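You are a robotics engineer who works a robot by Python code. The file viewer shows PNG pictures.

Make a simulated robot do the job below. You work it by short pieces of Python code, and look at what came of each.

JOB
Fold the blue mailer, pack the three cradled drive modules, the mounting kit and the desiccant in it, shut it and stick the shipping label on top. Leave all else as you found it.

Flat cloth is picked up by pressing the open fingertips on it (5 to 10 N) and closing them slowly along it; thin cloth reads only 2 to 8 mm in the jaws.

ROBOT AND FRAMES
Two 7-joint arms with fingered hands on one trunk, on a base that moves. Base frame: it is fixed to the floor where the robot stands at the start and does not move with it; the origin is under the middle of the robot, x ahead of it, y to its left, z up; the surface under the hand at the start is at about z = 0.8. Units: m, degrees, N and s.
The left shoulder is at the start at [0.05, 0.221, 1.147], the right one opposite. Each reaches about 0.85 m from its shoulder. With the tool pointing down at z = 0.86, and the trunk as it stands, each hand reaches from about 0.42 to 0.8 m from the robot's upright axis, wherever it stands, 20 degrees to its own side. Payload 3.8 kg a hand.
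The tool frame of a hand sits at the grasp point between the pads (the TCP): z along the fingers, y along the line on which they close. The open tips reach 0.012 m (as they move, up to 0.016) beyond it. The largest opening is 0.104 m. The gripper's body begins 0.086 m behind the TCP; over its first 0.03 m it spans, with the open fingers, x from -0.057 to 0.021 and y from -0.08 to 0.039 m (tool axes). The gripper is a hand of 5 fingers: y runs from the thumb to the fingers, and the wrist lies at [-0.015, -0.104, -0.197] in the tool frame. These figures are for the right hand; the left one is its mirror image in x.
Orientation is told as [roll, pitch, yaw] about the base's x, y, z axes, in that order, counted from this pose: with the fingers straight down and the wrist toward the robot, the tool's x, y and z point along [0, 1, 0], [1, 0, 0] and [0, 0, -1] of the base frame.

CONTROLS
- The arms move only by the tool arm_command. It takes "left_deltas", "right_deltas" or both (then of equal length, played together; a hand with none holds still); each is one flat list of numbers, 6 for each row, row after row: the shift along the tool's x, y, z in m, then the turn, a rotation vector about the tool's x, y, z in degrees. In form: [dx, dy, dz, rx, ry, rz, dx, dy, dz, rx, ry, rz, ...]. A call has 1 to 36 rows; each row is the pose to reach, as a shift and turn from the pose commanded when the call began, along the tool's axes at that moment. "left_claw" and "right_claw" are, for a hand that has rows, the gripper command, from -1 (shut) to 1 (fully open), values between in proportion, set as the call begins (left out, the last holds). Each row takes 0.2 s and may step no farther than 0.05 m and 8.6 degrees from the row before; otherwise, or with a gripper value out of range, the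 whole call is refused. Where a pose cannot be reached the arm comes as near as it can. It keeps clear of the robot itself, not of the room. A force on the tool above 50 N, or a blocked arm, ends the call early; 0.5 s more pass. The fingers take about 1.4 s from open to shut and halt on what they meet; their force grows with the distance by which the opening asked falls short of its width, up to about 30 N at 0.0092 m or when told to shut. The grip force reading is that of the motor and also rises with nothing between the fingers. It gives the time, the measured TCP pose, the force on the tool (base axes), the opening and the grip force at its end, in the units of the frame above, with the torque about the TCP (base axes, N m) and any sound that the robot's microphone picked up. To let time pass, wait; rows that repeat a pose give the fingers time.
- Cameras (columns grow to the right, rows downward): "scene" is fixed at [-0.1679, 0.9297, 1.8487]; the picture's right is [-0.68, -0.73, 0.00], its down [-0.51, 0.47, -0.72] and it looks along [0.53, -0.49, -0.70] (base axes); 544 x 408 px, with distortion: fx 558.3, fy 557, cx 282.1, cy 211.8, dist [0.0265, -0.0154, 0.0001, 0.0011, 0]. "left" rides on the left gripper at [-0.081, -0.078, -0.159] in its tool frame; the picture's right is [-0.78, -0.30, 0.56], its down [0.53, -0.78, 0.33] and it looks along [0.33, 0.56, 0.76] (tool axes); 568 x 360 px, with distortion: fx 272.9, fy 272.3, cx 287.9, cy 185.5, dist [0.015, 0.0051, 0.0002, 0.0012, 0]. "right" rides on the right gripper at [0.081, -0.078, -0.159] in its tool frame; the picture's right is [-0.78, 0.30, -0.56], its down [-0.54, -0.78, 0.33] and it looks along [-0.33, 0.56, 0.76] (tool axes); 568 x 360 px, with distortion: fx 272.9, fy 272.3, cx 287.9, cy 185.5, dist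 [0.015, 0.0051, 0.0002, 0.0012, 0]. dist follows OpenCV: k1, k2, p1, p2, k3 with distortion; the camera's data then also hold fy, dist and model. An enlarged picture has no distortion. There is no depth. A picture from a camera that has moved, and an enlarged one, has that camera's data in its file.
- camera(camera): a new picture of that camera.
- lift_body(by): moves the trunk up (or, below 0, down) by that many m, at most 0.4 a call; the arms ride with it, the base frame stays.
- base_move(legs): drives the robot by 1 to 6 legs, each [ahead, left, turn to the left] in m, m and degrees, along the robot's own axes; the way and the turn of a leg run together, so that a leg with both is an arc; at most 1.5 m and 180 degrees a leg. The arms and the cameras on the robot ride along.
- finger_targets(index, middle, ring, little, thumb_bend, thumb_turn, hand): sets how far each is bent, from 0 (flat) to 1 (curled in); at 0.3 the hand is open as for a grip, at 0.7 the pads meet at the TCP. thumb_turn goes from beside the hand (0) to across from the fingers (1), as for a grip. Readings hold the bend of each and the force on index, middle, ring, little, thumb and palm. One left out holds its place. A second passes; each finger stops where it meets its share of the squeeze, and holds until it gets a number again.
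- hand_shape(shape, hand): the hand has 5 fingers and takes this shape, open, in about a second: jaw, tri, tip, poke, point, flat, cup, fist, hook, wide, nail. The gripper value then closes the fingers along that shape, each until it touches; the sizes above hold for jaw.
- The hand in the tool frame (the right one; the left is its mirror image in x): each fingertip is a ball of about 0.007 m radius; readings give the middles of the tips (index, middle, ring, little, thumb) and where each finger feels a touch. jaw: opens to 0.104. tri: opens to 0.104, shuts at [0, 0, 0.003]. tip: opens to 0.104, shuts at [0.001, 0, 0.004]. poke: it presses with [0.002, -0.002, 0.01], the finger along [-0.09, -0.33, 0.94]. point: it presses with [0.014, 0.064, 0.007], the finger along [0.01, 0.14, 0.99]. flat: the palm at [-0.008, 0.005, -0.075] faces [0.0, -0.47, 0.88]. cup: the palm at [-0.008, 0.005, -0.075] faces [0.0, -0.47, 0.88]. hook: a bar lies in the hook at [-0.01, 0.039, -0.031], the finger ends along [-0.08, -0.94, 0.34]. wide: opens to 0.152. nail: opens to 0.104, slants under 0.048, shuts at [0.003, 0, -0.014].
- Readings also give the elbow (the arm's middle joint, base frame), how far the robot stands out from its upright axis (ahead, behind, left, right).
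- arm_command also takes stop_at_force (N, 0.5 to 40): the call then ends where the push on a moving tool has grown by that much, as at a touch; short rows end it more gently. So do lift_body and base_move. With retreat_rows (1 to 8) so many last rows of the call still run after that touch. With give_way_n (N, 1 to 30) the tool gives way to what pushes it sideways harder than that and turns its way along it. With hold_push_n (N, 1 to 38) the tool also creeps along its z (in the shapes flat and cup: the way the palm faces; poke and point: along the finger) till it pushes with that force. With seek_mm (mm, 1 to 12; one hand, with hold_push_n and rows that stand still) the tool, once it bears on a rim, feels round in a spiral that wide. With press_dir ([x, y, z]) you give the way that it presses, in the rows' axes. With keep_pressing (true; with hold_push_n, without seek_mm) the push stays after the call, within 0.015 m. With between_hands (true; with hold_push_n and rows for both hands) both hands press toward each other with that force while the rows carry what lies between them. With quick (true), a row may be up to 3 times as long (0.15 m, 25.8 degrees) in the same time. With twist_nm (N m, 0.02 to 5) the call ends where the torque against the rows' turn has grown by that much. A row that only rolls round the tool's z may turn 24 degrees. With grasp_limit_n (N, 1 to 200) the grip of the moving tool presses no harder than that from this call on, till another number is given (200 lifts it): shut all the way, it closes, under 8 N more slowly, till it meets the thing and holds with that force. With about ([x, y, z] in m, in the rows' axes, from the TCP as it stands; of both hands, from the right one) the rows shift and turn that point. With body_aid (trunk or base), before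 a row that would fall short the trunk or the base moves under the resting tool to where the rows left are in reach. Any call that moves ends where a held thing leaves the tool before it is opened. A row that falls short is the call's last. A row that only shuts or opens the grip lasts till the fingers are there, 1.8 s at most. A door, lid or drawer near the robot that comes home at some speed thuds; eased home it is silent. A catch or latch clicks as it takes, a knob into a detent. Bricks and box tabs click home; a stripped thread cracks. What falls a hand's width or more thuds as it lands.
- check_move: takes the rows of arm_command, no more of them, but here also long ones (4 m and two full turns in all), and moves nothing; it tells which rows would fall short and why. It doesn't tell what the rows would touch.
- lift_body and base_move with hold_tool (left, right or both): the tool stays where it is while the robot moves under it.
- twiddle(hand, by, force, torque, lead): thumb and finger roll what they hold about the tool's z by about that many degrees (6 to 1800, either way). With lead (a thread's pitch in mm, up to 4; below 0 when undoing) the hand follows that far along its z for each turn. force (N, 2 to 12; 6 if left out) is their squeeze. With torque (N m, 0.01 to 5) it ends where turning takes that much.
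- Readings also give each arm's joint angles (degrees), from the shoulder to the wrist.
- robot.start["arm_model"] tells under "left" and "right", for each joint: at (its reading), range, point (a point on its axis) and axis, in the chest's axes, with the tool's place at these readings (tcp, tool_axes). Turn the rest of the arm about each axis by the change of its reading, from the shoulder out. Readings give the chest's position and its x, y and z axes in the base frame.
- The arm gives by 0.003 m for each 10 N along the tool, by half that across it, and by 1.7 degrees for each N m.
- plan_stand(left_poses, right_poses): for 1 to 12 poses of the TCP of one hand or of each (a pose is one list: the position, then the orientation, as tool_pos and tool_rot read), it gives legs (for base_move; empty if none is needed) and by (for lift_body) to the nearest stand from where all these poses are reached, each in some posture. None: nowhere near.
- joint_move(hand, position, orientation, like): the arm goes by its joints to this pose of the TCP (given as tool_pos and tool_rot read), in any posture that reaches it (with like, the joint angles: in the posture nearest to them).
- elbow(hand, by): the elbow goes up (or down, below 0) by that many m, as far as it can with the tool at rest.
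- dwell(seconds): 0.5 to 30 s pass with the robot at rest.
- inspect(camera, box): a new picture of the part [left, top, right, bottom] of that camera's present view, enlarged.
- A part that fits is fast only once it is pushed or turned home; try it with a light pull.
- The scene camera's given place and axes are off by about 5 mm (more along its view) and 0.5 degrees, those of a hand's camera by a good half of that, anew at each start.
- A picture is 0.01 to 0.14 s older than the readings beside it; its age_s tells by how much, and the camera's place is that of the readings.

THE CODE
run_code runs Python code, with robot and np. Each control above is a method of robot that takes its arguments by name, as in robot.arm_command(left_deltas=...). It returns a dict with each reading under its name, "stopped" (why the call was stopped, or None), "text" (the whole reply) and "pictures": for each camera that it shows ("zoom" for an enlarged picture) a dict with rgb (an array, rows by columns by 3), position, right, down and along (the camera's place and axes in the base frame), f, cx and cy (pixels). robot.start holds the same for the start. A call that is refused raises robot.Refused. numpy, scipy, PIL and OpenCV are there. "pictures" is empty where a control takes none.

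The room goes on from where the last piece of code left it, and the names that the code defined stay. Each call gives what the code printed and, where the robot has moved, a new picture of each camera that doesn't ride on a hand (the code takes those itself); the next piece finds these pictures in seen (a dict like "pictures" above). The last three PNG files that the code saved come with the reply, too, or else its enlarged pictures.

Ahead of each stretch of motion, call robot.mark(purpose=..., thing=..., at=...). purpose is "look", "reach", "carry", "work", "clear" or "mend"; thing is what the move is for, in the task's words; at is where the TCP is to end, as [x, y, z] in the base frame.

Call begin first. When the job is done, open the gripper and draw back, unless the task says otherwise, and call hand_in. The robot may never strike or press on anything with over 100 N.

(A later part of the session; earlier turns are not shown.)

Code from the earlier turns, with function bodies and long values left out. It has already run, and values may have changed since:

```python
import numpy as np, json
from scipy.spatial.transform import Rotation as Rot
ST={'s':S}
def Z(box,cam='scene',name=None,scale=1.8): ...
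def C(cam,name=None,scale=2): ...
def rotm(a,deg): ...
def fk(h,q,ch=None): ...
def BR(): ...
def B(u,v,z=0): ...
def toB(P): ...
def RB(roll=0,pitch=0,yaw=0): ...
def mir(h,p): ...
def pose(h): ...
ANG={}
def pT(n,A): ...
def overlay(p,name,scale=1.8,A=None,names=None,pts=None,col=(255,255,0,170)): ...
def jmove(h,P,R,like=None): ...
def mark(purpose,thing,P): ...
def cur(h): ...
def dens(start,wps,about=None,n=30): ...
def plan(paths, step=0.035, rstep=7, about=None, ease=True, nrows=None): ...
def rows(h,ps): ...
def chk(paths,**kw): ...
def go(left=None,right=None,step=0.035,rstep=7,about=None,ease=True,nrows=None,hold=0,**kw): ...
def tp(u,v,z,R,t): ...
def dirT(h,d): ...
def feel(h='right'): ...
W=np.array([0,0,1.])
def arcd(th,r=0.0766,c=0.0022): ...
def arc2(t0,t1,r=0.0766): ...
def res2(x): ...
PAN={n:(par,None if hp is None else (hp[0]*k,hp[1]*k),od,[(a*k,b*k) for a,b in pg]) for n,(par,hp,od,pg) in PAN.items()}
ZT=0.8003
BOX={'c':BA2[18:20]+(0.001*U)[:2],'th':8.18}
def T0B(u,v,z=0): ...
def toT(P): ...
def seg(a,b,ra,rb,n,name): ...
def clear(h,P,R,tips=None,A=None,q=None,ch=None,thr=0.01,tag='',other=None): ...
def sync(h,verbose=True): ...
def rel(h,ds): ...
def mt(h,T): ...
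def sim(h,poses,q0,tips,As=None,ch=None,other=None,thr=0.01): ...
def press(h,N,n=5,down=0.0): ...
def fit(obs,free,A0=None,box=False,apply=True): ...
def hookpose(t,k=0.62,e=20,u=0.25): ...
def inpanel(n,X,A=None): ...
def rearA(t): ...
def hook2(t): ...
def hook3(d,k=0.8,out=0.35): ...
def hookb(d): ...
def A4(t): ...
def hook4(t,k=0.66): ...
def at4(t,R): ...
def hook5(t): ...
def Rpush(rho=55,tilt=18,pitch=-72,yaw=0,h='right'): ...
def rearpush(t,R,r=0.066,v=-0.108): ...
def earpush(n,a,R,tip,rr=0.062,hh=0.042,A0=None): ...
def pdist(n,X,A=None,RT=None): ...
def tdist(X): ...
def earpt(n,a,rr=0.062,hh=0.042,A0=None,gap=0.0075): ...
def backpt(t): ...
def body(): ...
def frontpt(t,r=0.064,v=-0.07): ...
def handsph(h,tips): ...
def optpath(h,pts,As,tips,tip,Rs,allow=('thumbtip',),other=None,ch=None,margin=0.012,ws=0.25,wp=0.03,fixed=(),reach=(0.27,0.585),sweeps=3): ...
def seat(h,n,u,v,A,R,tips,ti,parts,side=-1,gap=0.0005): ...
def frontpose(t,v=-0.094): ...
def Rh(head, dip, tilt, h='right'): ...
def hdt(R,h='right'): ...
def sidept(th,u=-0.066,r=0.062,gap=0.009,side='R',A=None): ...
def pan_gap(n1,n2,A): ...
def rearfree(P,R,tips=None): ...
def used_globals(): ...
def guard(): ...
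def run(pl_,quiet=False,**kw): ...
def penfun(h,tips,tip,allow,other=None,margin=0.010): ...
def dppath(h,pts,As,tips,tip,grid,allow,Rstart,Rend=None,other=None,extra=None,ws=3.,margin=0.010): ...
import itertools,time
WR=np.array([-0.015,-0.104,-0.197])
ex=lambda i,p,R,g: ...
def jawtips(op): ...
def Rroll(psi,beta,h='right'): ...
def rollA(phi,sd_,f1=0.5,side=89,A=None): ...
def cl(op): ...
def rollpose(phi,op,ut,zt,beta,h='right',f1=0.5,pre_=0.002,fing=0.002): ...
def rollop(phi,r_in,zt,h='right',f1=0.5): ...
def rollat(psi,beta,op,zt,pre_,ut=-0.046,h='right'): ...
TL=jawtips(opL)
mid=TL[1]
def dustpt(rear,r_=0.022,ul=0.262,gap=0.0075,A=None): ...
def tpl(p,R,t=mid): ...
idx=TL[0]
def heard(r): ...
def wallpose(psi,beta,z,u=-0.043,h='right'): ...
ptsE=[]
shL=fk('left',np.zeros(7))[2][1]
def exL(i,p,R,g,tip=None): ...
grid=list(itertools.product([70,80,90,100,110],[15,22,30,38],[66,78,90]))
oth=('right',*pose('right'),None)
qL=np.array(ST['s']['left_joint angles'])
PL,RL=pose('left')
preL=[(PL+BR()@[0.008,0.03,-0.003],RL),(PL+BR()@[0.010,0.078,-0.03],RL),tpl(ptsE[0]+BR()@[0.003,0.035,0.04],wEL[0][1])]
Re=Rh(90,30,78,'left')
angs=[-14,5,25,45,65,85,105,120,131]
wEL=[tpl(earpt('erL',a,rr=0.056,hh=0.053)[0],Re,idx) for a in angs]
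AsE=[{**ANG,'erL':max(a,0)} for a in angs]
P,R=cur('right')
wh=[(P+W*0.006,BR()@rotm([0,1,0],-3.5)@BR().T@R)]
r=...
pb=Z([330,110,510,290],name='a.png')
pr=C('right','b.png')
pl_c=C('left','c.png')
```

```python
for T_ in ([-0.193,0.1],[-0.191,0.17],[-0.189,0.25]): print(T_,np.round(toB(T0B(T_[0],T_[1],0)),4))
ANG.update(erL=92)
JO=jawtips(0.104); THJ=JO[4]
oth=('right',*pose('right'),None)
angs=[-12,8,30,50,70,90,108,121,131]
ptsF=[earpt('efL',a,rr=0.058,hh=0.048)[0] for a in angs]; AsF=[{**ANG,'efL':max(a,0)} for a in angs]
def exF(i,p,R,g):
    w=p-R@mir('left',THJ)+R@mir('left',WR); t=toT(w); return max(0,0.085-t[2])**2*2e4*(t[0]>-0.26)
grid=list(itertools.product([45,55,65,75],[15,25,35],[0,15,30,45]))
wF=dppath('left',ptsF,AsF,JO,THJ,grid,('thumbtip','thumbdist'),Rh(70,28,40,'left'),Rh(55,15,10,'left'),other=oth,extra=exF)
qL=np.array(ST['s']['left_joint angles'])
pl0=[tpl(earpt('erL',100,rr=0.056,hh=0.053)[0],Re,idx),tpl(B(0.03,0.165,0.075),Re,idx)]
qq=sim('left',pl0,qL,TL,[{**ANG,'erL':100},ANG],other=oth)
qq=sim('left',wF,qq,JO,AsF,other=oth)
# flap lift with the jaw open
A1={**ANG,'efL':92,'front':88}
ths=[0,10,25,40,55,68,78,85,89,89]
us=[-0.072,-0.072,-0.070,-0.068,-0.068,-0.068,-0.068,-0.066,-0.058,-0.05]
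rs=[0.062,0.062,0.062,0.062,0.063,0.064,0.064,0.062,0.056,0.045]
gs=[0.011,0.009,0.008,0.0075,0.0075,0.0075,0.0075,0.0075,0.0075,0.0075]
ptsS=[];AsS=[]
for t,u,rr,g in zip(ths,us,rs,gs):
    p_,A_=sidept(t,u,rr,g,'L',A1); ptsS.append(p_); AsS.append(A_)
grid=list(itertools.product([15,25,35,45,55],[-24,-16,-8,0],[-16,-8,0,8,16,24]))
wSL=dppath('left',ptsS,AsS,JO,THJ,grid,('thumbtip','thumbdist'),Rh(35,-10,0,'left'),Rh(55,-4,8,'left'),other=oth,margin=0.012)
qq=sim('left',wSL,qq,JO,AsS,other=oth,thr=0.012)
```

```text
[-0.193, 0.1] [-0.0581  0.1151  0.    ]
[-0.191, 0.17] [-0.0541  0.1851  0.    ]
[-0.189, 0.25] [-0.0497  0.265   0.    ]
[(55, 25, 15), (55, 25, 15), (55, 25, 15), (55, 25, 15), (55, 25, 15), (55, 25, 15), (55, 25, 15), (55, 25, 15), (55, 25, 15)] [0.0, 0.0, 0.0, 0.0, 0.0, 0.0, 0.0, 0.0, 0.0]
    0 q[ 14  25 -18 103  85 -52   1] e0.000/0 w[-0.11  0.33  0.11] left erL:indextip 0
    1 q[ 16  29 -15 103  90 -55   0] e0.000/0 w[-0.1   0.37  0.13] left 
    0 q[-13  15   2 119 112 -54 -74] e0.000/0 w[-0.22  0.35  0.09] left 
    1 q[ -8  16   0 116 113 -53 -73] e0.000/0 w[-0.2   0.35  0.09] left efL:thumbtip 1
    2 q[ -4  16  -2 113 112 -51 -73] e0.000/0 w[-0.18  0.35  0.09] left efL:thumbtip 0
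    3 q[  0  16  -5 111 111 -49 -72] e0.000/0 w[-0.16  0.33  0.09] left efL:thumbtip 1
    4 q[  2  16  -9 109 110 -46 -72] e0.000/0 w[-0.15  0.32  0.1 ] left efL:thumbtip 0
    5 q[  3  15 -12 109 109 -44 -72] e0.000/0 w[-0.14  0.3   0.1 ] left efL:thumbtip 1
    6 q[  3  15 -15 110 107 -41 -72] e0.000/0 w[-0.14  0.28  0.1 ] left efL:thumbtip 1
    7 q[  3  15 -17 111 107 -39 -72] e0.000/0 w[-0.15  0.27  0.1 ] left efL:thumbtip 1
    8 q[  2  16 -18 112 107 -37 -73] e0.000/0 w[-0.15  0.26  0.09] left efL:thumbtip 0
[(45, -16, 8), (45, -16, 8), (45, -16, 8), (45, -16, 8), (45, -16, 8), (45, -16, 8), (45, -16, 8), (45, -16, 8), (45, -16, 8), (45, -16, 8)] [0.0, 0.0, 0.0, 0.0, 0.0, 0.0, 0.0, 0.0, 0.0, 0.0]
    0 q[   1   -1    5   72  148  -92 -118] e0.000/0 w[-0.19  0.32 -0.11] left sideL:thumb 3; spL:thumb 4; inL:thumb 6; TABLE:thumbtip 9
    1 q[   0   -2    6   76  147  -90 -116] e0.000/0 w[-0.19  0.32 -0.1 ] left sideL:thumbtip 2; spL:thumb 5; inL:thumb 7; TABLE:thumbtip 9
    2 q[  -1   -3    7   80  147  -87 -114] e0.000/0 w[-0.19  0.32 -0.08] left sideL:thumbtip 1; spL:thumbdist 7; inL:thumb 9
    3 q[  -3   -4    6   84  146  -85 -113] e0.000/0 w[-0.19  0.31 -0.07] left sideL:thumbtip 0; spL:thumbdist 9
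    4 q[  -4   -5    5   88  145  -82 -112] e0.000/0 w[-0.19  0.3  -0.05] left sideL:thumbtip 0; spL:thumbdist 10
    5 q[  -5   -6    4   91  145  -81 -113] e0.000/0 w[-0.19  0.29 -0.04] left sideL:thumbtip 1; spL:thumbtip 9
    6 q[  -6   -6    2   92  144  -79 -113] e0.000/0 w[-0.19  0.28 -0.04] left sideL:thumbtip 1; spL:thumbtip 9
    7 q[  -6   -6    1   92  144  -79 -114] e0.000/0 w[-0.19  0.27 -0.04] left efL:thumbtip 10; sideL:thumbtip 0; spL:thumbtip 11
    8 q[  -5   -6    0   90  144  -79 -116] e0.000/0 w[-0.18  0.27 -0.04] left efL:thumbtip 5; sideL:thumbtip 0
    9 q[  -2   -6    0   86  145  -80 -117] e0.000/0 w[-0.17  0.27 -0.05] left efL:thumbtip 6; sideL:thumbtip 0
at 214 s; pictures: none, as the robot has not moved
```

```python
Rf=wF[0][1]
tr=[tpl(earpt('erL',105,rr=0.056,hh=0.053)[0]+BR()@[0.004,0,0],Re,idx),tpl(B(-0.058,0.175,0.062),Rh(84,29,68,'left'),THJ),tpl(B(-0.072,0.228,0.074),Rh(72,28,47,'left'),THJ),tpl(B(-0.108,0.218,0.064),Rh(60,26,25,'left'),THJ),wF[0]]
def densify(start,wps,step=0.012):
    d=dens(start,wps,None); out=[d[0]]
    for p in d[1:]:
        if np.linalg.norm(p[0]-out[-1][0])>step or Rot.from_matrix(p[1]@out[-1][1].T).magnitude()>0.1: out.append(p)
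    return out[1:]+[d[-1]]
def scan(h,wps,tips,A=None,thr=0.01,other=None,start=None,step=0.012):
    c,r,nm=handsph(h,mt(h,tips)); A=ANG if A is None else A; RT={n:pT(n,A) for n in PAN}; best={}
    if other is not None:
        h2,P2,R2,t2=other; c2,r2,n2=handsph(h2,ST['s'][h2+'_fingertips'] if t2 is None else t2); X2=P2+c2@R2.T
    D=densify(start or pose(h),wps,step)
    for k,(P,R) in enumerate(D):
        X=P+c@R.T; ds={n:pdist(n,X,RT=RT[n])-r for n in PAN}; ds['TABLE']=tdist(X)-r
        if other is not None: ds['OTHER']=(np.linalg.norm(X[:,None]-X2[None],axis=2)-r2).min(1)-r-0.012
        for n,f in ITEMS.items(): ds[n]=f(X)-r
        for n,d in ds.items():
            i=d.argmin()
            if d[i]<thr and (n not in best or d[i]<best[n][0]): best[n]=(d[i],nm[i],k)
    print('  scan',h,len(D),{n:f'{v[1]} {v[0]*1000:.0f} @{v[2]}' for n,v in best.items()})
ITEMS={}
def boxd(c,half,yaw):
    Rb=rotm([0,0,1],yaw); c=np.array(c); half=np.array(half)
    return lambda X: np.linalg.norm(np.maximum(0,np.abs((X-c)@Rb)-half),axis=1)
for n,(u,v,hx_,hy_,hz_) in dict(kit=(-0.09,0.34,0.05,0.05,0.016),des=(-0.11,0.487,0.043,0.043,0.013),m1=(0.235,0.30,0.06,0.06,0.036),m2=(0.065,0.467,0.06,0.06,0.036),m3=(0.005,0.785,0.06,0.06,0.036),disp=(0.13,0.64,0.09,0.08,0.08)).items():
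    ITEMS[n]=boxd(T0B(u,v,0),[hx_,hy_,hz_],8.18)
scan('left',tr[:2],TL,other=oth); scan('left',tr[1:],JO,other=oth,start=tr[0]); scan('left',tr[1:],TL,other=oth,start=tr[0])
chk(dict(left=tr+wF[1:]))
```

```text
scan left 7 {'erL': 'middledist -8 @0'}
  scan left 17 {'erL': 'indextip -2 @0'}
  scan left 17 {'erL': 'indextip -3 @0', 'efL': 'thumbtip -2 @15'}
CHECK 15 every row is in reach
left fingertips at the last pose, as now bent (base frame): [[0.381, -0.062, 0.936], [0.392, -0.05, 0.934], [0.4, -0.035, 0.933], [0.402, -0.016, 0.935], [0.349, -0.049, 0.872]]
at 214 s; pictures: scene
```

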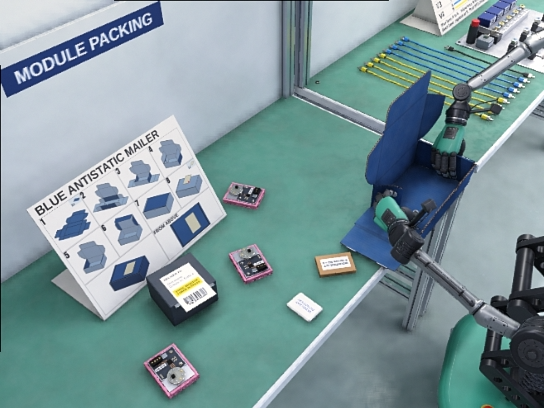

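```python
sync('left',False)
mark('reach','front left ear of the mailer',wF[0][0])
r=go(left=[tr[0],tpl(B(0.034,0.152,0.066),Rh(88,30,75,'left'),idx)],step=0.022,quiet=True); print(heard(r))
r=go(left=tr[1:],step=0.03,rstep=8,quiet=True,left_claw=1); print(heard(r)); feel('left')
if not r['stopped']:
    mark('work','front left ear of the mailer',wF[-1][0])
    r=go(left=wF[1:],step=0.016,quiet=True); print(heard(r)); feel('left'); feel('right')
pb=Z([330,110,510,290],name='a.png'); overlay(pb,'a.png',1.8,{**ANG,'efL':131})
pr=C('right','b.png'); overlay(pr,'b.png',2,{**ANG,'efL':131},names=['erL','efL','front','sideL'])
```

```text
[]
[]
left tcpB [-0.083   0.17    0.1025] rpyB [-29.  -61.3 -22.4] F [-0.1 -1.   0.3] open 0.098 ff [0.1, 0.0, 0.0, 0.0, 0.1, 0.1] q [-13.  12.   3. 119. 110. -56. -73.]
    idx [-0.0594  0.1531  0.1543] mid [-0.0471  0.1634  0.1498] thumb [-0.1085  0.1803  0.0502]
    touch None tips [-0.0059, 0.059, 0.0031] [0.0003, -0.0591, 0.001] T [0.   0.   0.02]
[]
left tcpB [-0.0125  0.0825  0.1048] rpyB [-28.9 -61.1 -22.6] F [ 1.2  1.  -0.2] open 0.0941 ff [0.0, 0.1, 0.1, 0.0, 1.2, 0.0] q [  1.  13. -16. 112. 104. -40. -72.]
    idx [0.0111 0.0654 0.1565] mid [0.0235 0.0757 0.152 ] thumb [-0.0365  0.0918  0.0549]
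    touch [None, None, None, None, [-0.0067, -0.0568, 0.0012]] tips [-0.0059, 0.059, 0.0031] [0.0002, -0.0561, 0.0017] T [ 0.09 -0.03 -0.03]
right tcpB [-0.0424 -0.1224  0.0159] rpyB [15.8 -3.5 90.7] F [-0.5 -0.  19.5] open 0.0125 ff [3.3, 4.0, 5.5, 0.1, 8.1, 9.5] q [-50. 112.  26. 110. 147. -44. -75.]
    idx [-0.0482 -0.1115  0.0148] mid [-0.0321 -0.11    0.0102] thumb [-0.0433 -0.1313  0.0145]
    touch [[0.0055, 0.0059, 0.0027], [-0.0133, 0.0054, 0.0059], [-0.031, 0.0079, 0.006], None, [0.0011, -0.0041, 0.0023]] tips [0.005, 0.0109, 0.0033] [0.0008, -0.0089, 0.0011] T [-0.03 -0.87  0.17]
at 221 s; pictures: scene, a.png, b.png
```

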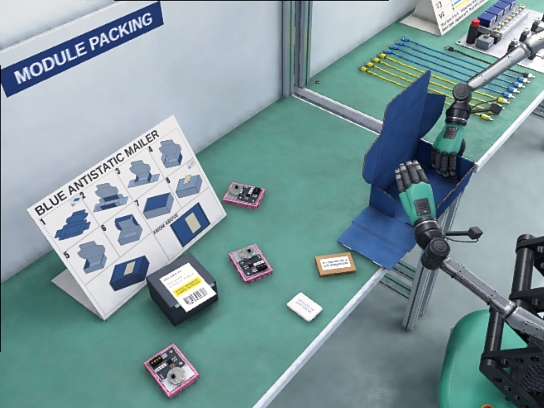

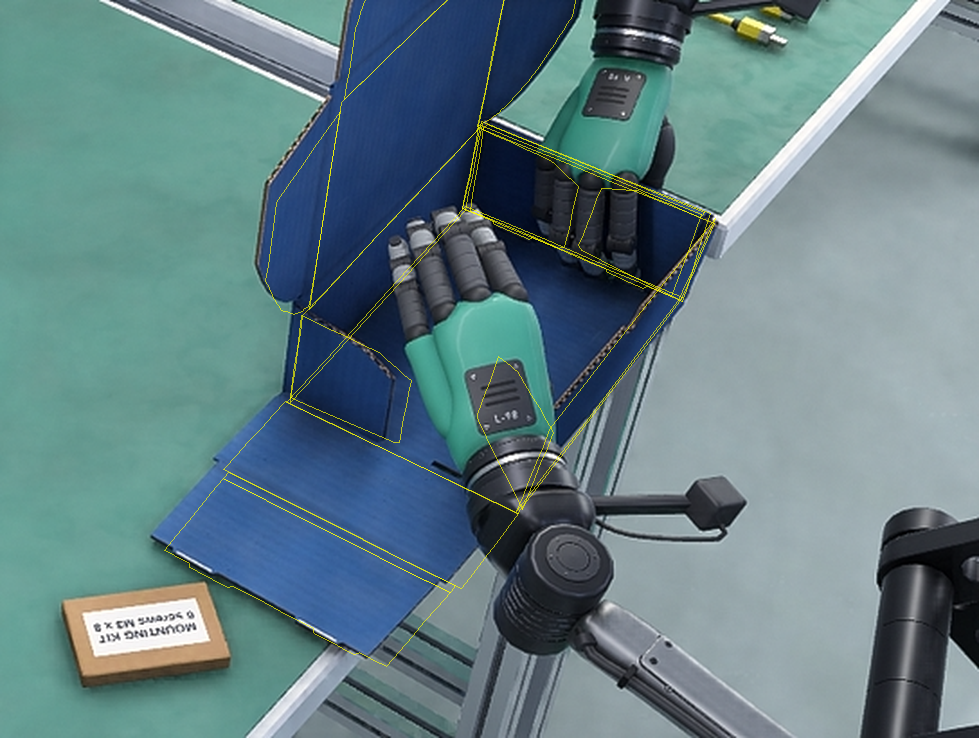

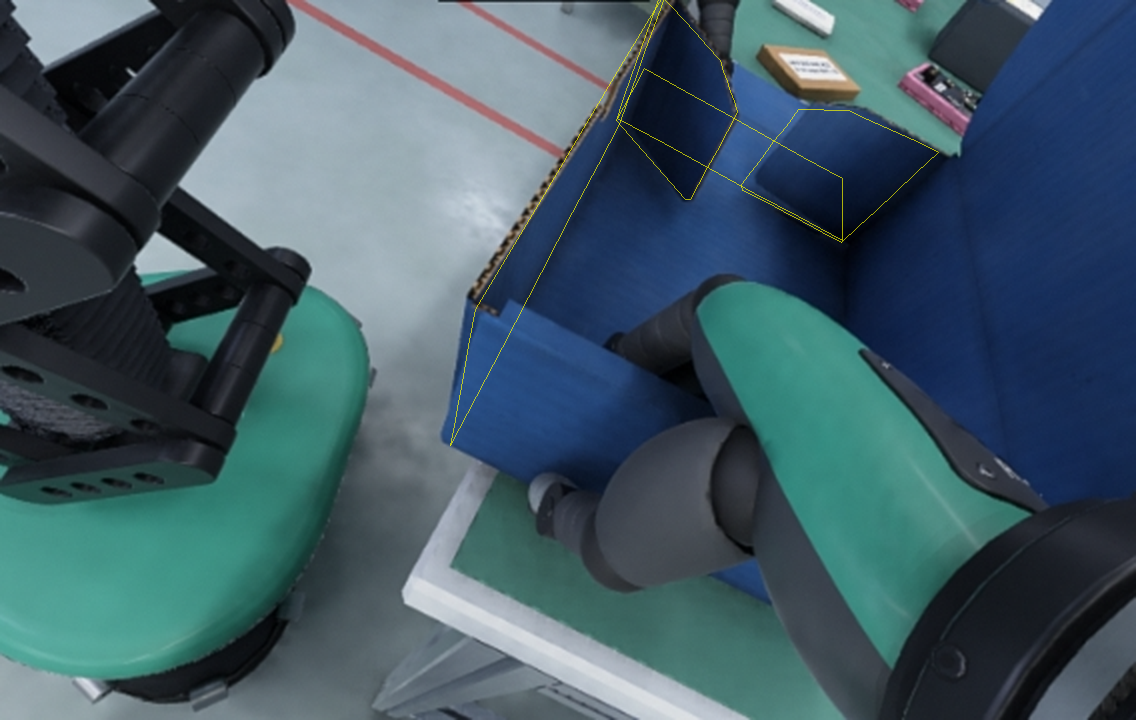

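```python
ANG.update(efL=130,erL=83)
A=fit([(pb,1.8,[('inL',77.2,286.7,151,537),('inL',-77.2,286.7,369,658),('front',-160.5,-124.7,719,221,0),('sideL',84.5,205.2,213,458),('rear',160.2,-124.7,481,124),('erL',143,203,393,377,0),('erL',88.5,203,385,436,0),('lid',323,116.7,331,92,0)]),
 (pr,2,[('efL',-143,203,735,112),('efL',-88.5,203,688,200),('erL',143,203,808,103),('erL',88.5,203,756,178)])],['front','rear','lid','erL','efL'],box=True)
overlay(pb,'a.png',1.8); overlay(pr,'b.png',2,names=['erL','efL','front','sideL']); feel('left')
```

```text
{'front': np.float64(84.3), 'rear': np.float64(86.9), 'lid': np.float64(3.8), 'erL': np.float64(87.8), 'efL': np.float64(135.9)} box (array([ 0.0024, -0.0006]), np.float64(8.11)) res mm [ 1.   1.6 -0.4  1.   1.3  1.7  1.3  1.9  0.9 -1.7  0.   0.5 -0.1  3.2 -0.6  1.4 -0.   1.   0.2  2.   5.1  2.5 -1.4  2.4]
left tcpB [-0.0174  0.0827  0.1048] rpyB [-28.9 -61.1 -20.9] F [ 1.2  1.  -0.2] open 0.0941 ff [0.0, 0.1, 0.1, 0.0, 1.2, 0.0] q [  1.  13. -16. 112. 104. -40. -72.]
    idx [0.0068 0.0663 0.1565] mid [0.0188 0.077  0.152 ] thumb [-0.0416  0.0913  0.0549]
    touch [None, None, None, None, [-0.0067, -0.0568, 0.0012]] tips [-0.0059, 0.059, 0.0031] [0.0002, -0.0561, 0.0017] T [ 0.09 -0.02 -0.03]
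at 221 s; pictures: a.png, b.png
```

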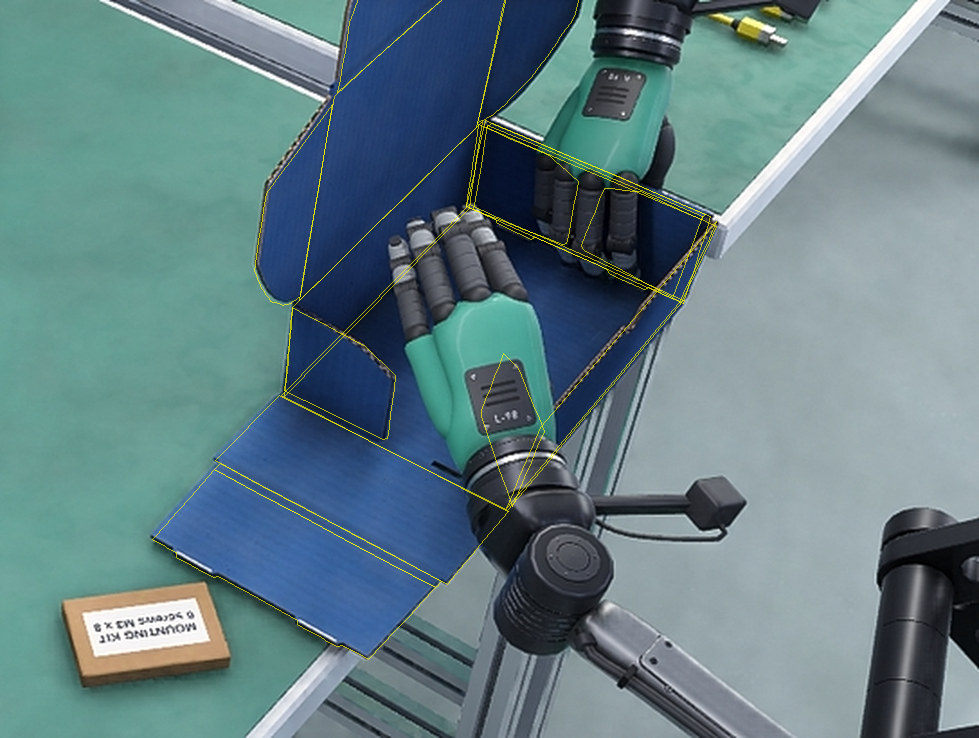

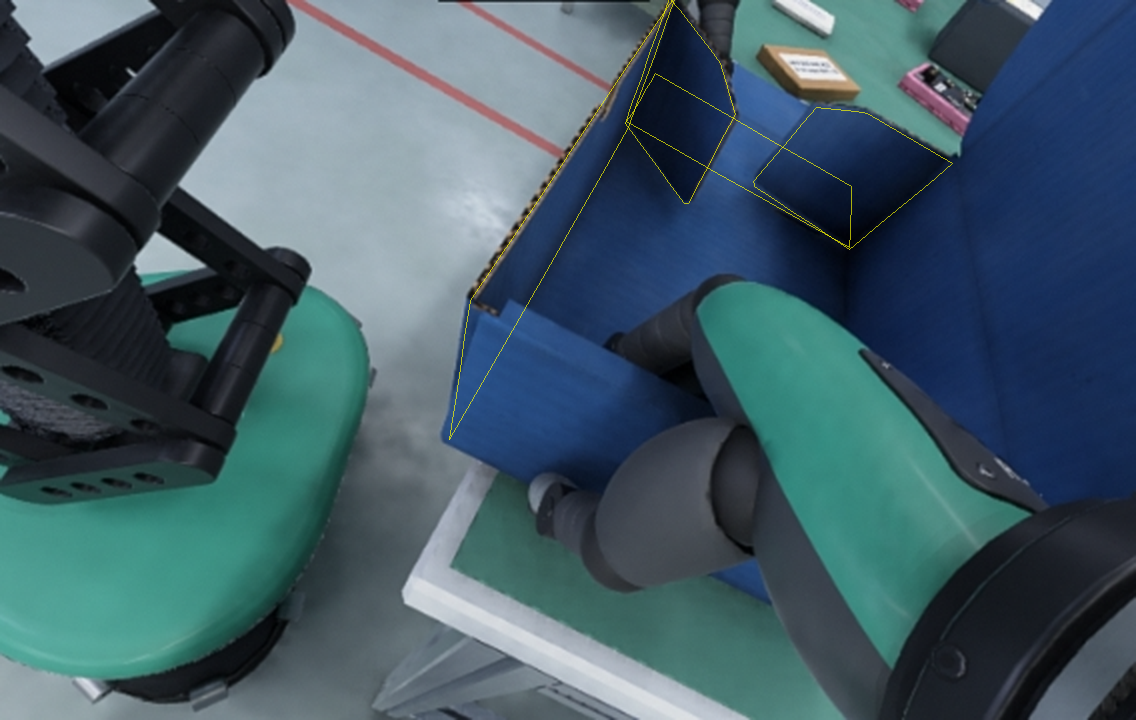

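```python
ANG.update(efL=90,erL=87,lid=2)
for T_ in ([-0.193,0.1],[-0.191,0.17],[-0.189,0.25]): print(T_,np.round(toB(T0B(T_[0],T_[1],0)),4))
Rs_=Rh(45,-16,8,'left')
us=[-0.075,-0.074,-0.070,-0.068,-0.068,-0.068,-0.068,-0.066,-0.058]
ptsS=[];AsS=[]
for t,u,rr,g in zip(ths,us,rs,gs):
    p_,A_=sidept(t,u,rr,g,'L',ANG); ptsS.append(p_); AsS.append(A_)
wSL=[tpl(p,Rs_,THJ) for p in ptsS]
Rf=pose('left')[1]
preS=[tpl(earpt('efL',105,0.058,0.05)[0],Rf,THJ),tpl(earpt('efL',72,0.058,0.05)[0],Rh(54,22,14,'left'),THJ),tpl(B(-0.07,0.182,0.042),Rh(51,10,12,'left'),THJ),tpl(B(-0.104,0.197,0.018),Rh(47,-6,9,'left'),THJ),tpl(B(-0.106,0.206,-0.012),Rs_,THJ),tpl(B(-0.09,0.198,-0.014),Rs_,THJ)]
oth=('right',*pose('right'),None); qL=np.array(ST['s']['left_joint angles'])
sim('left',preS+wSL,qL,JO,[{**ANG,'efL':105}]+[ANG]*5+AsS,other=oth,thr=0.012)
scan('left',preS[1:],JO,other=oth,start=preS[0])
chk(dict(left=preS+wSL),step=0.02)
```

```text
[-0.193, 0.1] [-0.064   0.1139  0.    ]
[-0.191, 0.17] [-0.062  0.184  0.   ]
[-0.189, 0.25] [-0.0601  0.264   0.    ]
    0 q[  4  15 -14 109 108 -41 -72] e0.000/0 w[-0.15  0.28  0.1 ] left efL:thumbtip 1
    1 q[  3  16  -9 107 116 -48 -77] e0.000/0 w[-0.15  0.32  0.09] left 
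    2 q[ -4  10   1 102 130 -62 -93] e0.000/0 w[-0.19  0.34  0.03] left 
    3 q[  -7    2    7   91  142  -81 -107] e0.000/0 w[-0.23  0.34 -0.05] left 
    4 q[  -1    0    9   74  148  -95 -114] e0.000/0 w[-0.23  0.34 -0.11] left 
    5 q[   1   -2    9   71  147  -95 -114] e0.000/0 w[-0.21  0.33 -0.11] left sideL:thumbtip 8; spL:thumbtip 11
    6 q[   3   -3    8   70  145  -94 -115] e0.000/0 w[-0.2   0.32 -0.11] left sideL:thumb 4; spL:thumbdist 6; inL:thumb 8; TABLE:thumbtip 4
    7 q[   2   -3    8   74  145  -92 -113] e0.000/0 w[-0.19  0.32 -0.1 ] left sideL:thumbtip 2; spL:thumbdist 5; inL:thumb 8; TABLE:thumbtip 3
    8 q[   1   -4    8   78  145  -89 -112] e0.000/0 w[-0.19  0.32 -0.08] left sideL:thumbtip 1; spL:thumbdist 7; inL:thumb 9
    9 q[   0   -5    7   82  144  -86 -111] e0.000/0 w[-0.19  0.31 -0.07] left sideL:thumbtip 0; spL:thumbdist 9
    10 q[  -2   -5    6   86  144  -84 -111] e0.000/0 w[-0.19  0.3  -0.05] left sideL:thumbtip 1; spL:thumbdist 10
    11 q[  -3   -6    4   89  144  -82 -111] e0.000/0 w[-0.19  0.29 -0.04] left sideL:thumbtip 1; spL:thumbtip 9
    12 q[  -4   -6    3   91  144  -80 -112] e0.000/0 w[-0.19  0.28 -0.04] left sideL:thumbtip 1; spL:thumbtip 9
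    13 q[  -4   -6    2   91  144  -80 -113] e0.000/0 w[-0.19  0.27 -0.04] left efL:thumbtip 9; sideL:thumbtip 0; spL:thumbtip 11
    14 q[  -3   -6    1   88  144  -80 -114] e0.000/0 w[-0.18  0.27 -0.04] left efL:thumbtip 4; sideL:thumbtip 0
  scan left 16 {'efL': 'thumbtip -3 @0', 'sideL': 'thumbtip 8 @15'}
CHECK 20 every row is in reach
left fingertips at the last pose, as now bent (base frame): [[0.299, 0.025, 0.972], [0.31, 0.038, 0.97], [0.319, 0.053, 0.967], [0.313, 0.075, 0.957], [0.317, -0.002, 0.861]]
at 223 s; pictures: scene
```

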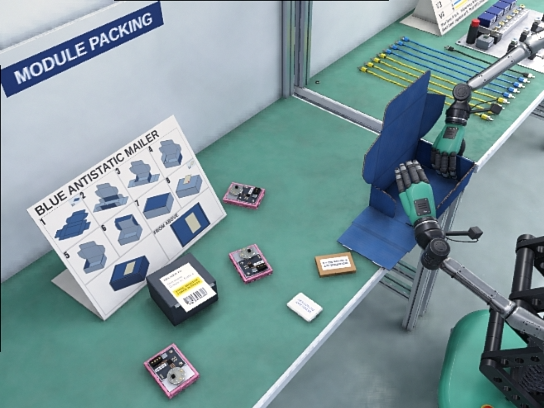

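```python
sync('left',False); sync('right',False)
pl_=plan({'left':preS},0.024,7); pl_['right']=[cur('right')]*len(pl_['left'])
mark('reach','left side flap of the mailer',wSL[0][0])
r=run(pl_,quiet=True,right_claw=-1,grasp_limit_n=24); print(heard(r)); feel('left'); feel('right')
pb=Z([330,110,510,290],name='a.png'); overlay(pb,'a.png',1.8)
pl_c=C('left','b.png'); overlay(pl_c,'b.png',2,names=['sideL','inL','front','efL'],pts=[ptsS[0]])
```

```text
off target right [0.0023 0.0025 0.008 ]
[]
left tcpB [-0.0963  0.2168  0.0427] rpyB [-153.   -71.9  106.9] F [-0.7 -0.4  0.3] open 0.0991 ff [0.0, 0.1, 0.1, 0.0, 0.1, 0.0] q [   1.    2.    4.   72.  151.  -93. -117.]
    idx [-0.1038  0.2282  0.1005] mid [-0.0912  0.2389  0.0979] thumb [-0.0895  0.1977 -0.0126]
    touch None tips [-0.0059, 0.059, 0.0031] [0.0, -0.0589, 0.0023] T [ 0.    0.03 -0.05]
right tcpB [-0.0403 -0.1245  0.0163] rpyB [15.7 -3.3 92.6] F [-0.7  1.6 15.9] open 0.0101 ff [10.4, 6.9, 5.3, 0.4, 20.1, 9.7] q [-50. 113.  26. 110. 147. -44. -75.]
    idx [-0.048  -0.1137  0.0158] mid [-0.0305 -0.1135  0.011 ] thumb [-0.0423 -0.1324  0.0161]
    touch [[0.0068, 0.0053, 0.004], [-0.0118, 0.0059, 0.0036], [-0.0301, 0.0081, 0.0048], [-0.0418, 0.0041, -0.0119], [0.0014, -0.0027, 0.0006]] tips [0.0066, 0.011, 0.003] [0.0023, -0.0079, 0.0004] T [-0.14 -0.8   0.32]
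at 228 s; pictures: scene, a.png, b.png
```

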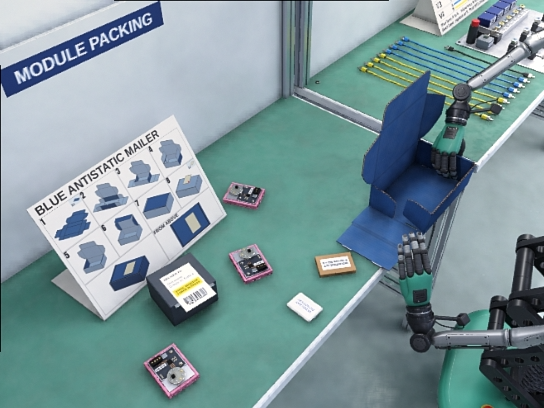

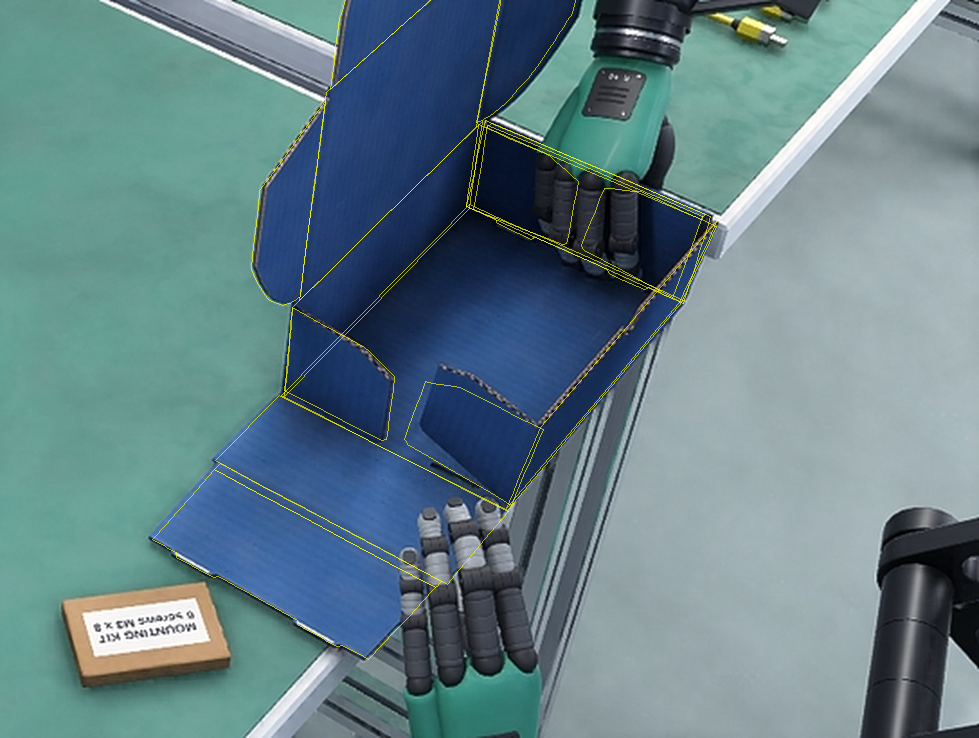

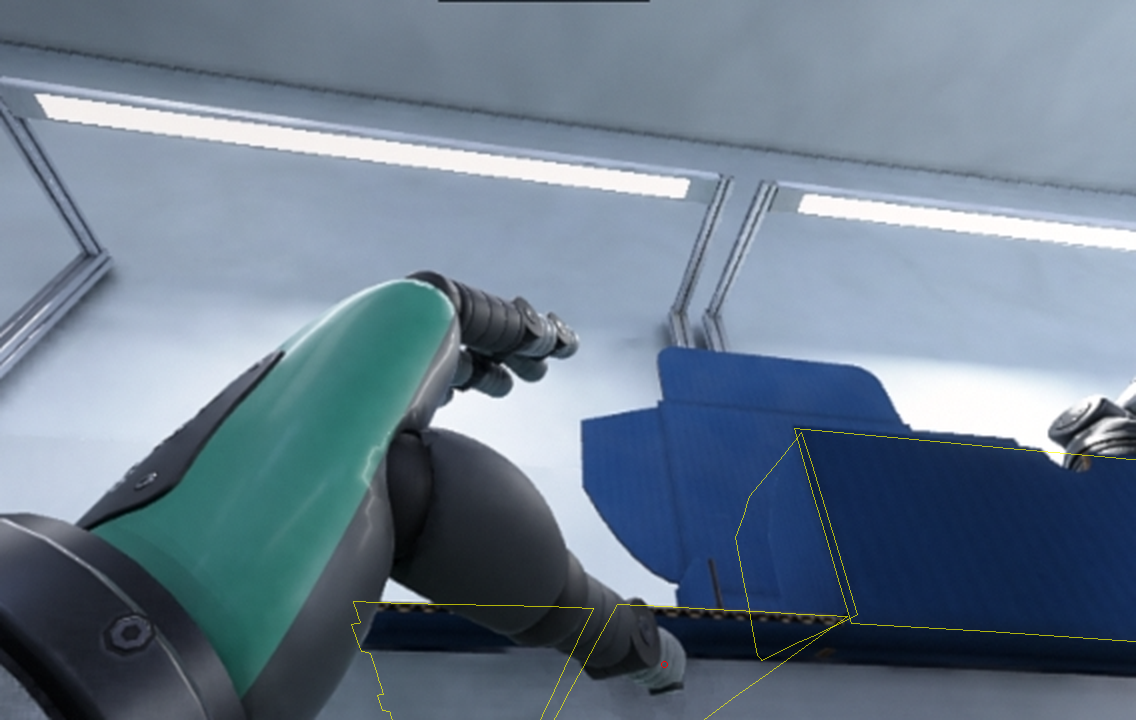

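```python
ANG.update(efL=100)
sync('left',False)
mark('work','left side wall of the mailer',wSL[-1][0])
r=go(left=wSL[:5],step=0.013,quiet=True); print(heard(r)); feel('left'); feel('right')
pb=Z([330,110,510,290],name='a.png'); overlay(pb,'a.png',1.8,{**ANG,'sideL':53})
pl_c=C('left','b.png'); overlay(pl_c,'b.png',2,{**ANG,'sideL':53},names=['sideL','inL','front','efL','dustL'])
```

```text
[]
left tcpB [-0.0758  0.1892  0.1022] rpyB [-154.3  -72.6  108.1] F [ 0.1  1.1 -2.2] open 0.0991 ff [0.0, 0.0, 0.1, 0.0, 1.6, 0.0] q [  -2.   -1.    2.   86.  149.  -81. -114.]
    idx [-0.0835  0.1999  0.1601] mid [-0.0708  0.2105  0.1577] thumb [-0.069   0.1719  0.0469]
    touch [None, None, None, None, [-0.001, -0.0531, 0.0057]] tips [-0.0059, 0.059, 0.0031] [0.0005, -0.0583, 0.0015] T [ 0.06 -0.05  0.04]
right tcpB [-0.0397 -0.124   0.016 ] rpyB [16.5 -4.  92.1] F [ 0.8 -1.7 18.7] open 0.0097 ff [9.0, 13.1, 15.8, 0.2, 21.3, 0.1] q [-51. 112.  26. 110. 148. -45. -75.]
    idx [-0.0472 -0.1143  0.0172] mid [-0.0307 -0.1131  0.0124] thumb [-0.0412 -0.1326  0.0143]
    touch [[0.0071, 0.0062, 0.003], [-0.012, 0.0066, 0.0048], [-0.0296, 0.0059, 0.004], None, [0.0018, -0.0039, 0.001]] tips [0.007, 0.0101, 0.0016] [0.0014, -0.0086, 0.0016] T [ 0.24 -0.47  0.12]
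at 230 s; pictures: scene, a.png, b.png
```

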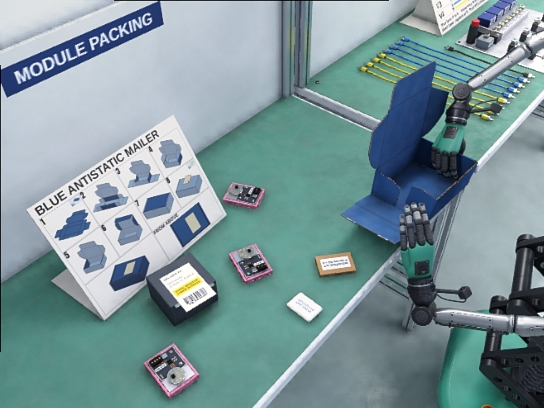

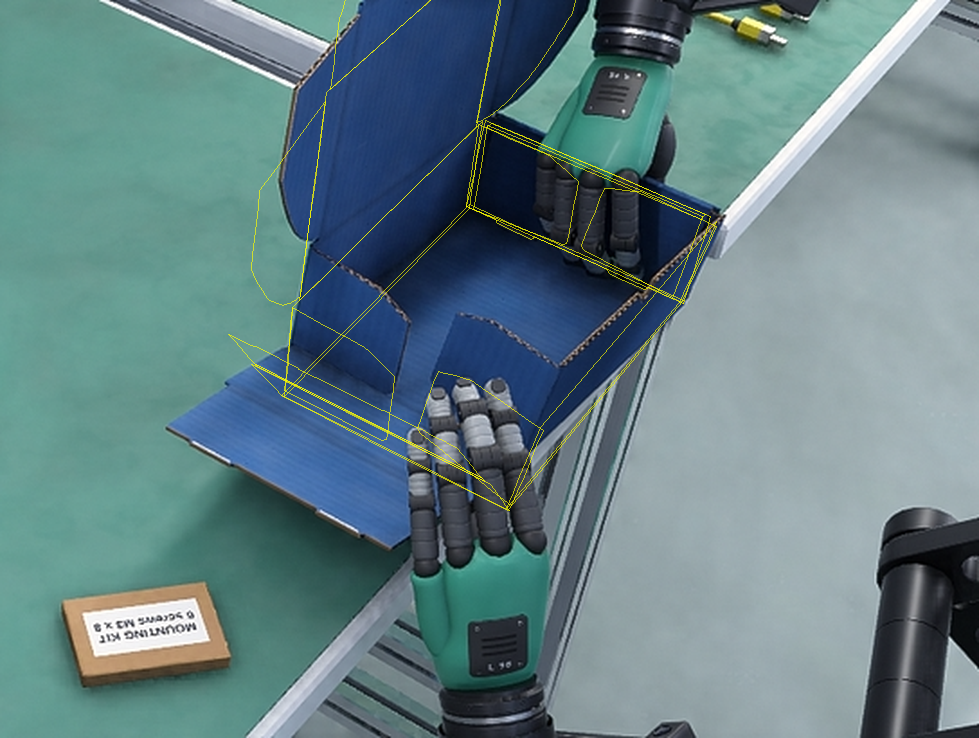

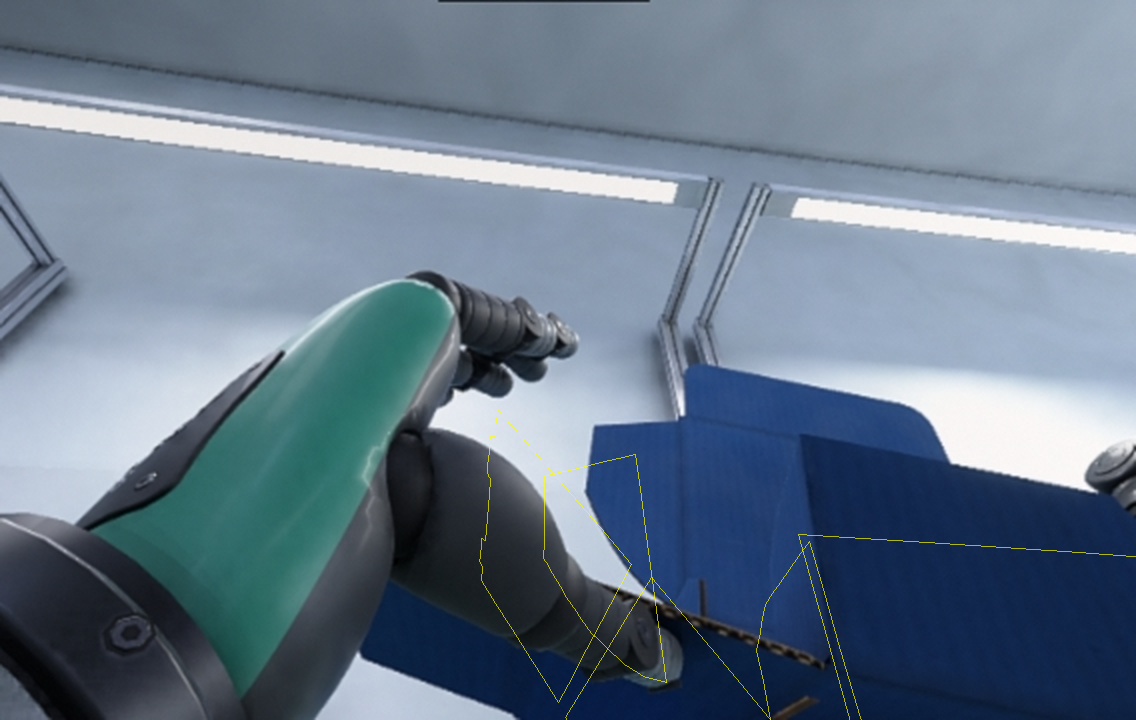

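```python
sync('left',False)
mark('mend','mailer (set it level again)',wSL[0][0])
back=[wSL[3],wSL[2],wSL[1],tpl(ptsS[0]+BR()@[-0.002,0,-0.002],Rs_,THJ)]
r=go(left=back,step=0.018,quiet=True); print(heard(r)); feel('left'); feel('right')
Rp=Rroll(80,8)
wr_=[wallpose(86,-10,0.04,-0.040),wallpose(85,0,0.085,-0.035),(B(-0.028,-0.095,0.108),Rroll(82,6)),(B(-0.022,-0.04,0.085),Rp),(B(-0.02,-0.022,0.04),Rp),(B(-0.02,-0.02,0.019),Rp)]
othL=('left',*pose('left'),None)
scan('right',wr_[:3],jawtips(0.026),other=othL); scan('right',wr_[3:],jawtips(0.012),other=othL,start=wr_[2])
sim('right',wr_,ST['s']['right_joint angles'],jawtips(0.02)); chk(dict(right=wr_))
pb=Z([330,110,510,290],name='a.png'); overlay(pb,'a.png',1.8)
```

```text
[]
left tcpB [-0.0835  0.2073  0.0439] rpyB [-153.7  -71.9  107.5] F [ 0.5  0.9 -0.6] open 0.104 ff [0.0, 0.1, 0.0, 0.0, 0.0, 0.0] q [   3.    0.    4.   70.  150.  -92. -117.]
    idx [-0.0912  0.2187  0.1017] mid [-0.0785  0.2293  0.0992] thumb [-0.0766  0.1887 -0.0118]
    touch None tips [-0.0059, 0.059, 0.0031] [0.0002, -0.0591, 0.0017] T [-0.01  0.    0.05]
right tcpB [-0.0412 -0.1244  0.0151] rpyB [16.6 -3.4 92.3] F [ 0.9  3.1 16.3] open 0.0098 ff [11.3, 12.6, 11.7, 0.2, 19.6, 2.7] q [-51. 113.  26. 110. 147. -45. -75.]
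    idx [-0.0494 -0.1149  0.0146] mid [-0.0322 -0.1135  0.0114] thumb [-0.0429 -0.1327  0.0132]
    touch [[0.0068, 0.0061, 0.0028], [-0.0124, 0.0062, 0.0049], [-0.0289, 0.0055, 0.002], None, [0.0013, -0.0043, 0.0003]] tips [0.0072, 0.0098, 0.0033] [0.0016, -0.0083, 0.002] T [-0.13 -0.34  0.25]
  scan right 9 {'base': 'middletip 9 @0', 'sideR': 'thumbtip 1 @6', 'spR': 'thumbtip 0 @6', 'inR': 'thumbtip 5 @6', 'efR': 'thumbtip 5 @6'}
  scan right 10 {'base': 'thumbtip 2 @9', 'TABLE': 'thumbtip 5 @9'}
    0 q[-39 105  19 118 136 -41 -67] e0.000/0 w[ 0.01 -0.24  0.22] right efR:thumbtip 8; sideR:thumbtip 5; inR:indextip 6
    1 q[-15  82  12 127 108 -55 -50] e0.000/0 w[-0.02 -0.24  0.27] right efR:thumbtip 8; sideR:thumbtip 5; spR:thumbtip 6; inR:indextip 6
    2 q[-11  83  10 131 105 -48 -46] e0.000/0 w[-0.03 -0.23  0.29] right 
    3 q[-35 112  21 130 121 -18 -52] e0.000/0 w[-0.03 -0.18  0.26] right 
    4 q[-49 119  27 125 121  -9 -53] e0.000/0 w[-0.03 -0.16  0.22] right 
    5 q[-55 120  30 123 121  -7 -54] e0.000/0 w[-0.03 -0.16  0.2 ] right base:thumbtip 1; TABLE:thumbtip 4
CHECK 9 every row is in reach
right fingertips at the last pose, as now bent (base frame): [[0.37, -0.146, 0.81], [0.387, -0.144, 0.813], [0.403, -0.145, 0.82], [0.417, -0.144, 0.831], [0.377, -0.164, 0.81]]
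at 231 s; pictures: scene, a.png
```

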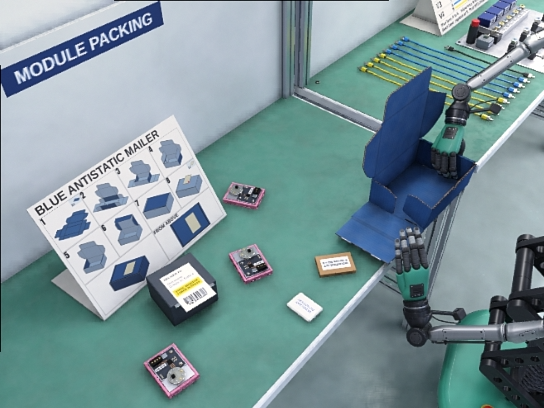

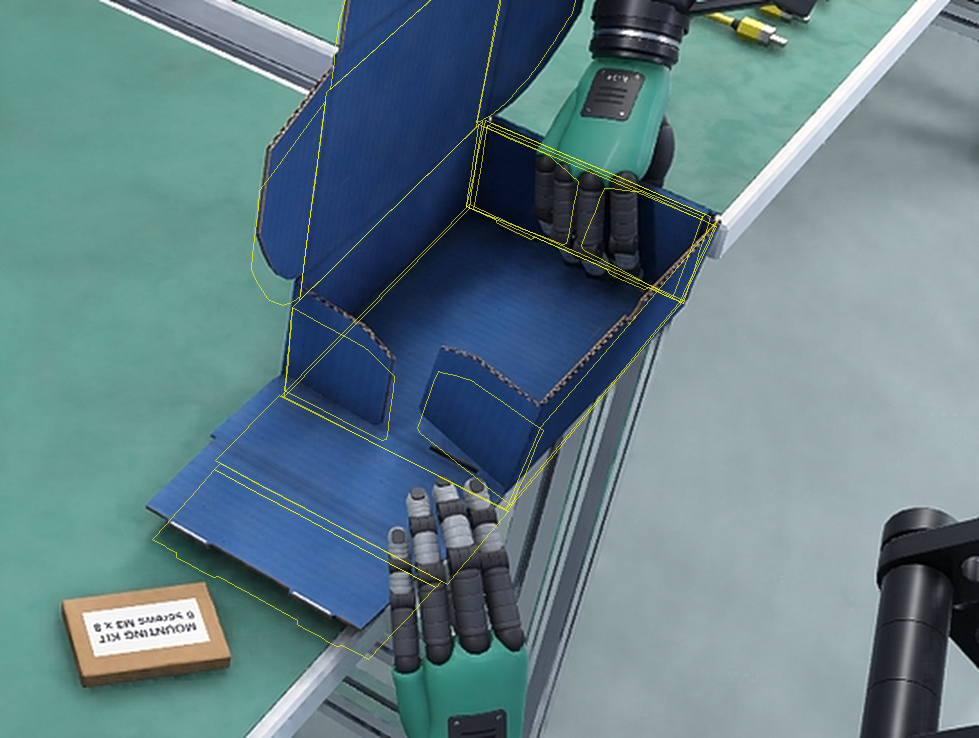

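```python
qR=np.array(ST['s']['right_joint angles'])
for ro,pi_,ya in [(0,-5,60),(0,-5,45),(0,-8,30),(0,-5,20)]:
    Rp=RB(ro,pi_,ya); print(ro,pi_,ya)
    wr_=[wallpose(86,-8,0.04,-0.040),wallpose(85,3,0.085,-0.035),(B(-0.028,-0.095,0.112),RB(-3,-5,(90+ya)/2+8)),(B(-0.015,-0.05,0.09),RB(ro,pi_,ya+8)),(B(-0.008,-0.03,0.045),Rp),(B(-0.005,-0.028,0.019),Rp)]
    sim('right',wr_[1:],qR,jawtips(0.02),other=('left',*rollpose(100,0.066,-0.046,0.036,18,'left')[0],mt('left',jawtips(0.066))))
```

```text
0 -5 60
    0 q[-16  76  15 129 102 -57 -49] e0.000/0 w[-0.03 -0.24  0.27] right efR:thumbtip 8; sideR:thumbtip 5; spR:thumbtip 6; inR:indextip 6
    1 q[ -7  88   6 132 102 -46 -34] e0.000/0 w[-0.04 -0.22  0.3 ] right 
    2 q[-25 122  12 133  88 -13   8] e0.000/0 w[-0.05 -0.17  0.28] right 
    3 q[-51 116  33 131  47 -23  46] e0.000/0 w[-0.06 -0.14  0.23] right 
    4 q[-57 118  35 128  38 -21  53] e0.000/0 w[-0.05 -0.14  0.21] right base:thumbtip 2; TABLE:thumbtip 5
0 -5 45
    0 q[-16  76  15 129 102 -57 -49] e0.000/0 w[-0.03 -0.24  0.27] right efR:thumbtip 8; sideR:thumbtip 5; spR:thumbtip 6; inR:indextip 6
    1 q[-14  81  14 136  90 -49 -21] e0.000/0 w[-0.05 -0.21  0.3 ] right 
    2 q[-34 110  24 138  53 -31  46] e0.000/0 w[-0.08 -0.16  0.28] right 
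    3 q[-54 118  36 135  30 -36  74] e0.000/0 w[-0.08 -0.13  0.23] right 
    4 q[-58 121  35 132  23 -35  82] e0.000/0 w[-0.08 -0.12  0.21] right base:thumbtip 2; TABLE:thumbtip 5
0 -8 30
    0 q[-16  76  15 129 102 -57 -49] e0.000/0 w[-0.03 -0.24  0.27] right efR:thumbtip 8; sideR:thumbtip 5; spR:thumbtip 6; inR:indextip 6
    1 q[-17  79  17 139  80 -50  -9] e0.000/0 w[-0.07 -0.21  0.3 ] right 
    2 q[-46 108  35 141  38 -43  70] e0.008/2 w[-0.1  -0.14  0.27] right 
    3 q[-61 120  41 139  20 -53  95] e0.000/0 w[-0.11 -0.11  0.23] right 
    4 q[-62 125  36 136  14 -52 102] e0.000/0 w[-0.11 -0.11  0.2 ] right base:thumbtip 1; TABLE:thumbtip 4
0 -5 20
    0 q[-16  76  15 129 102 -57 -49] e0.000/0 w[-0.03 -0.24  0.27] right efR:thumbtip 8; sideR:thumbtip 5; spR:thumbtip 6; inR:indextip 6
    1 q[-18  78  18 141  74 -51  -1] e0.000/0 w[-0.08 -0.21  0.3 ] right 
    2 q[-50 114  42 141  40 -54  81] e0.008/2 w[-0.1  -0.12  0.28] right 
    3 q[-61 126  43 138  28 -62 102] e0.000/0 w[-0.12 -0.09  0.23] right 
    4 q[-62 131  39 135  23 -60 109] e0.000/0 w[-0.11 -0.08  0.21] right base:thumbtip 2; TABLE:thumbtip 5
at 231 s; pictures: none, as the robot has not moved
```

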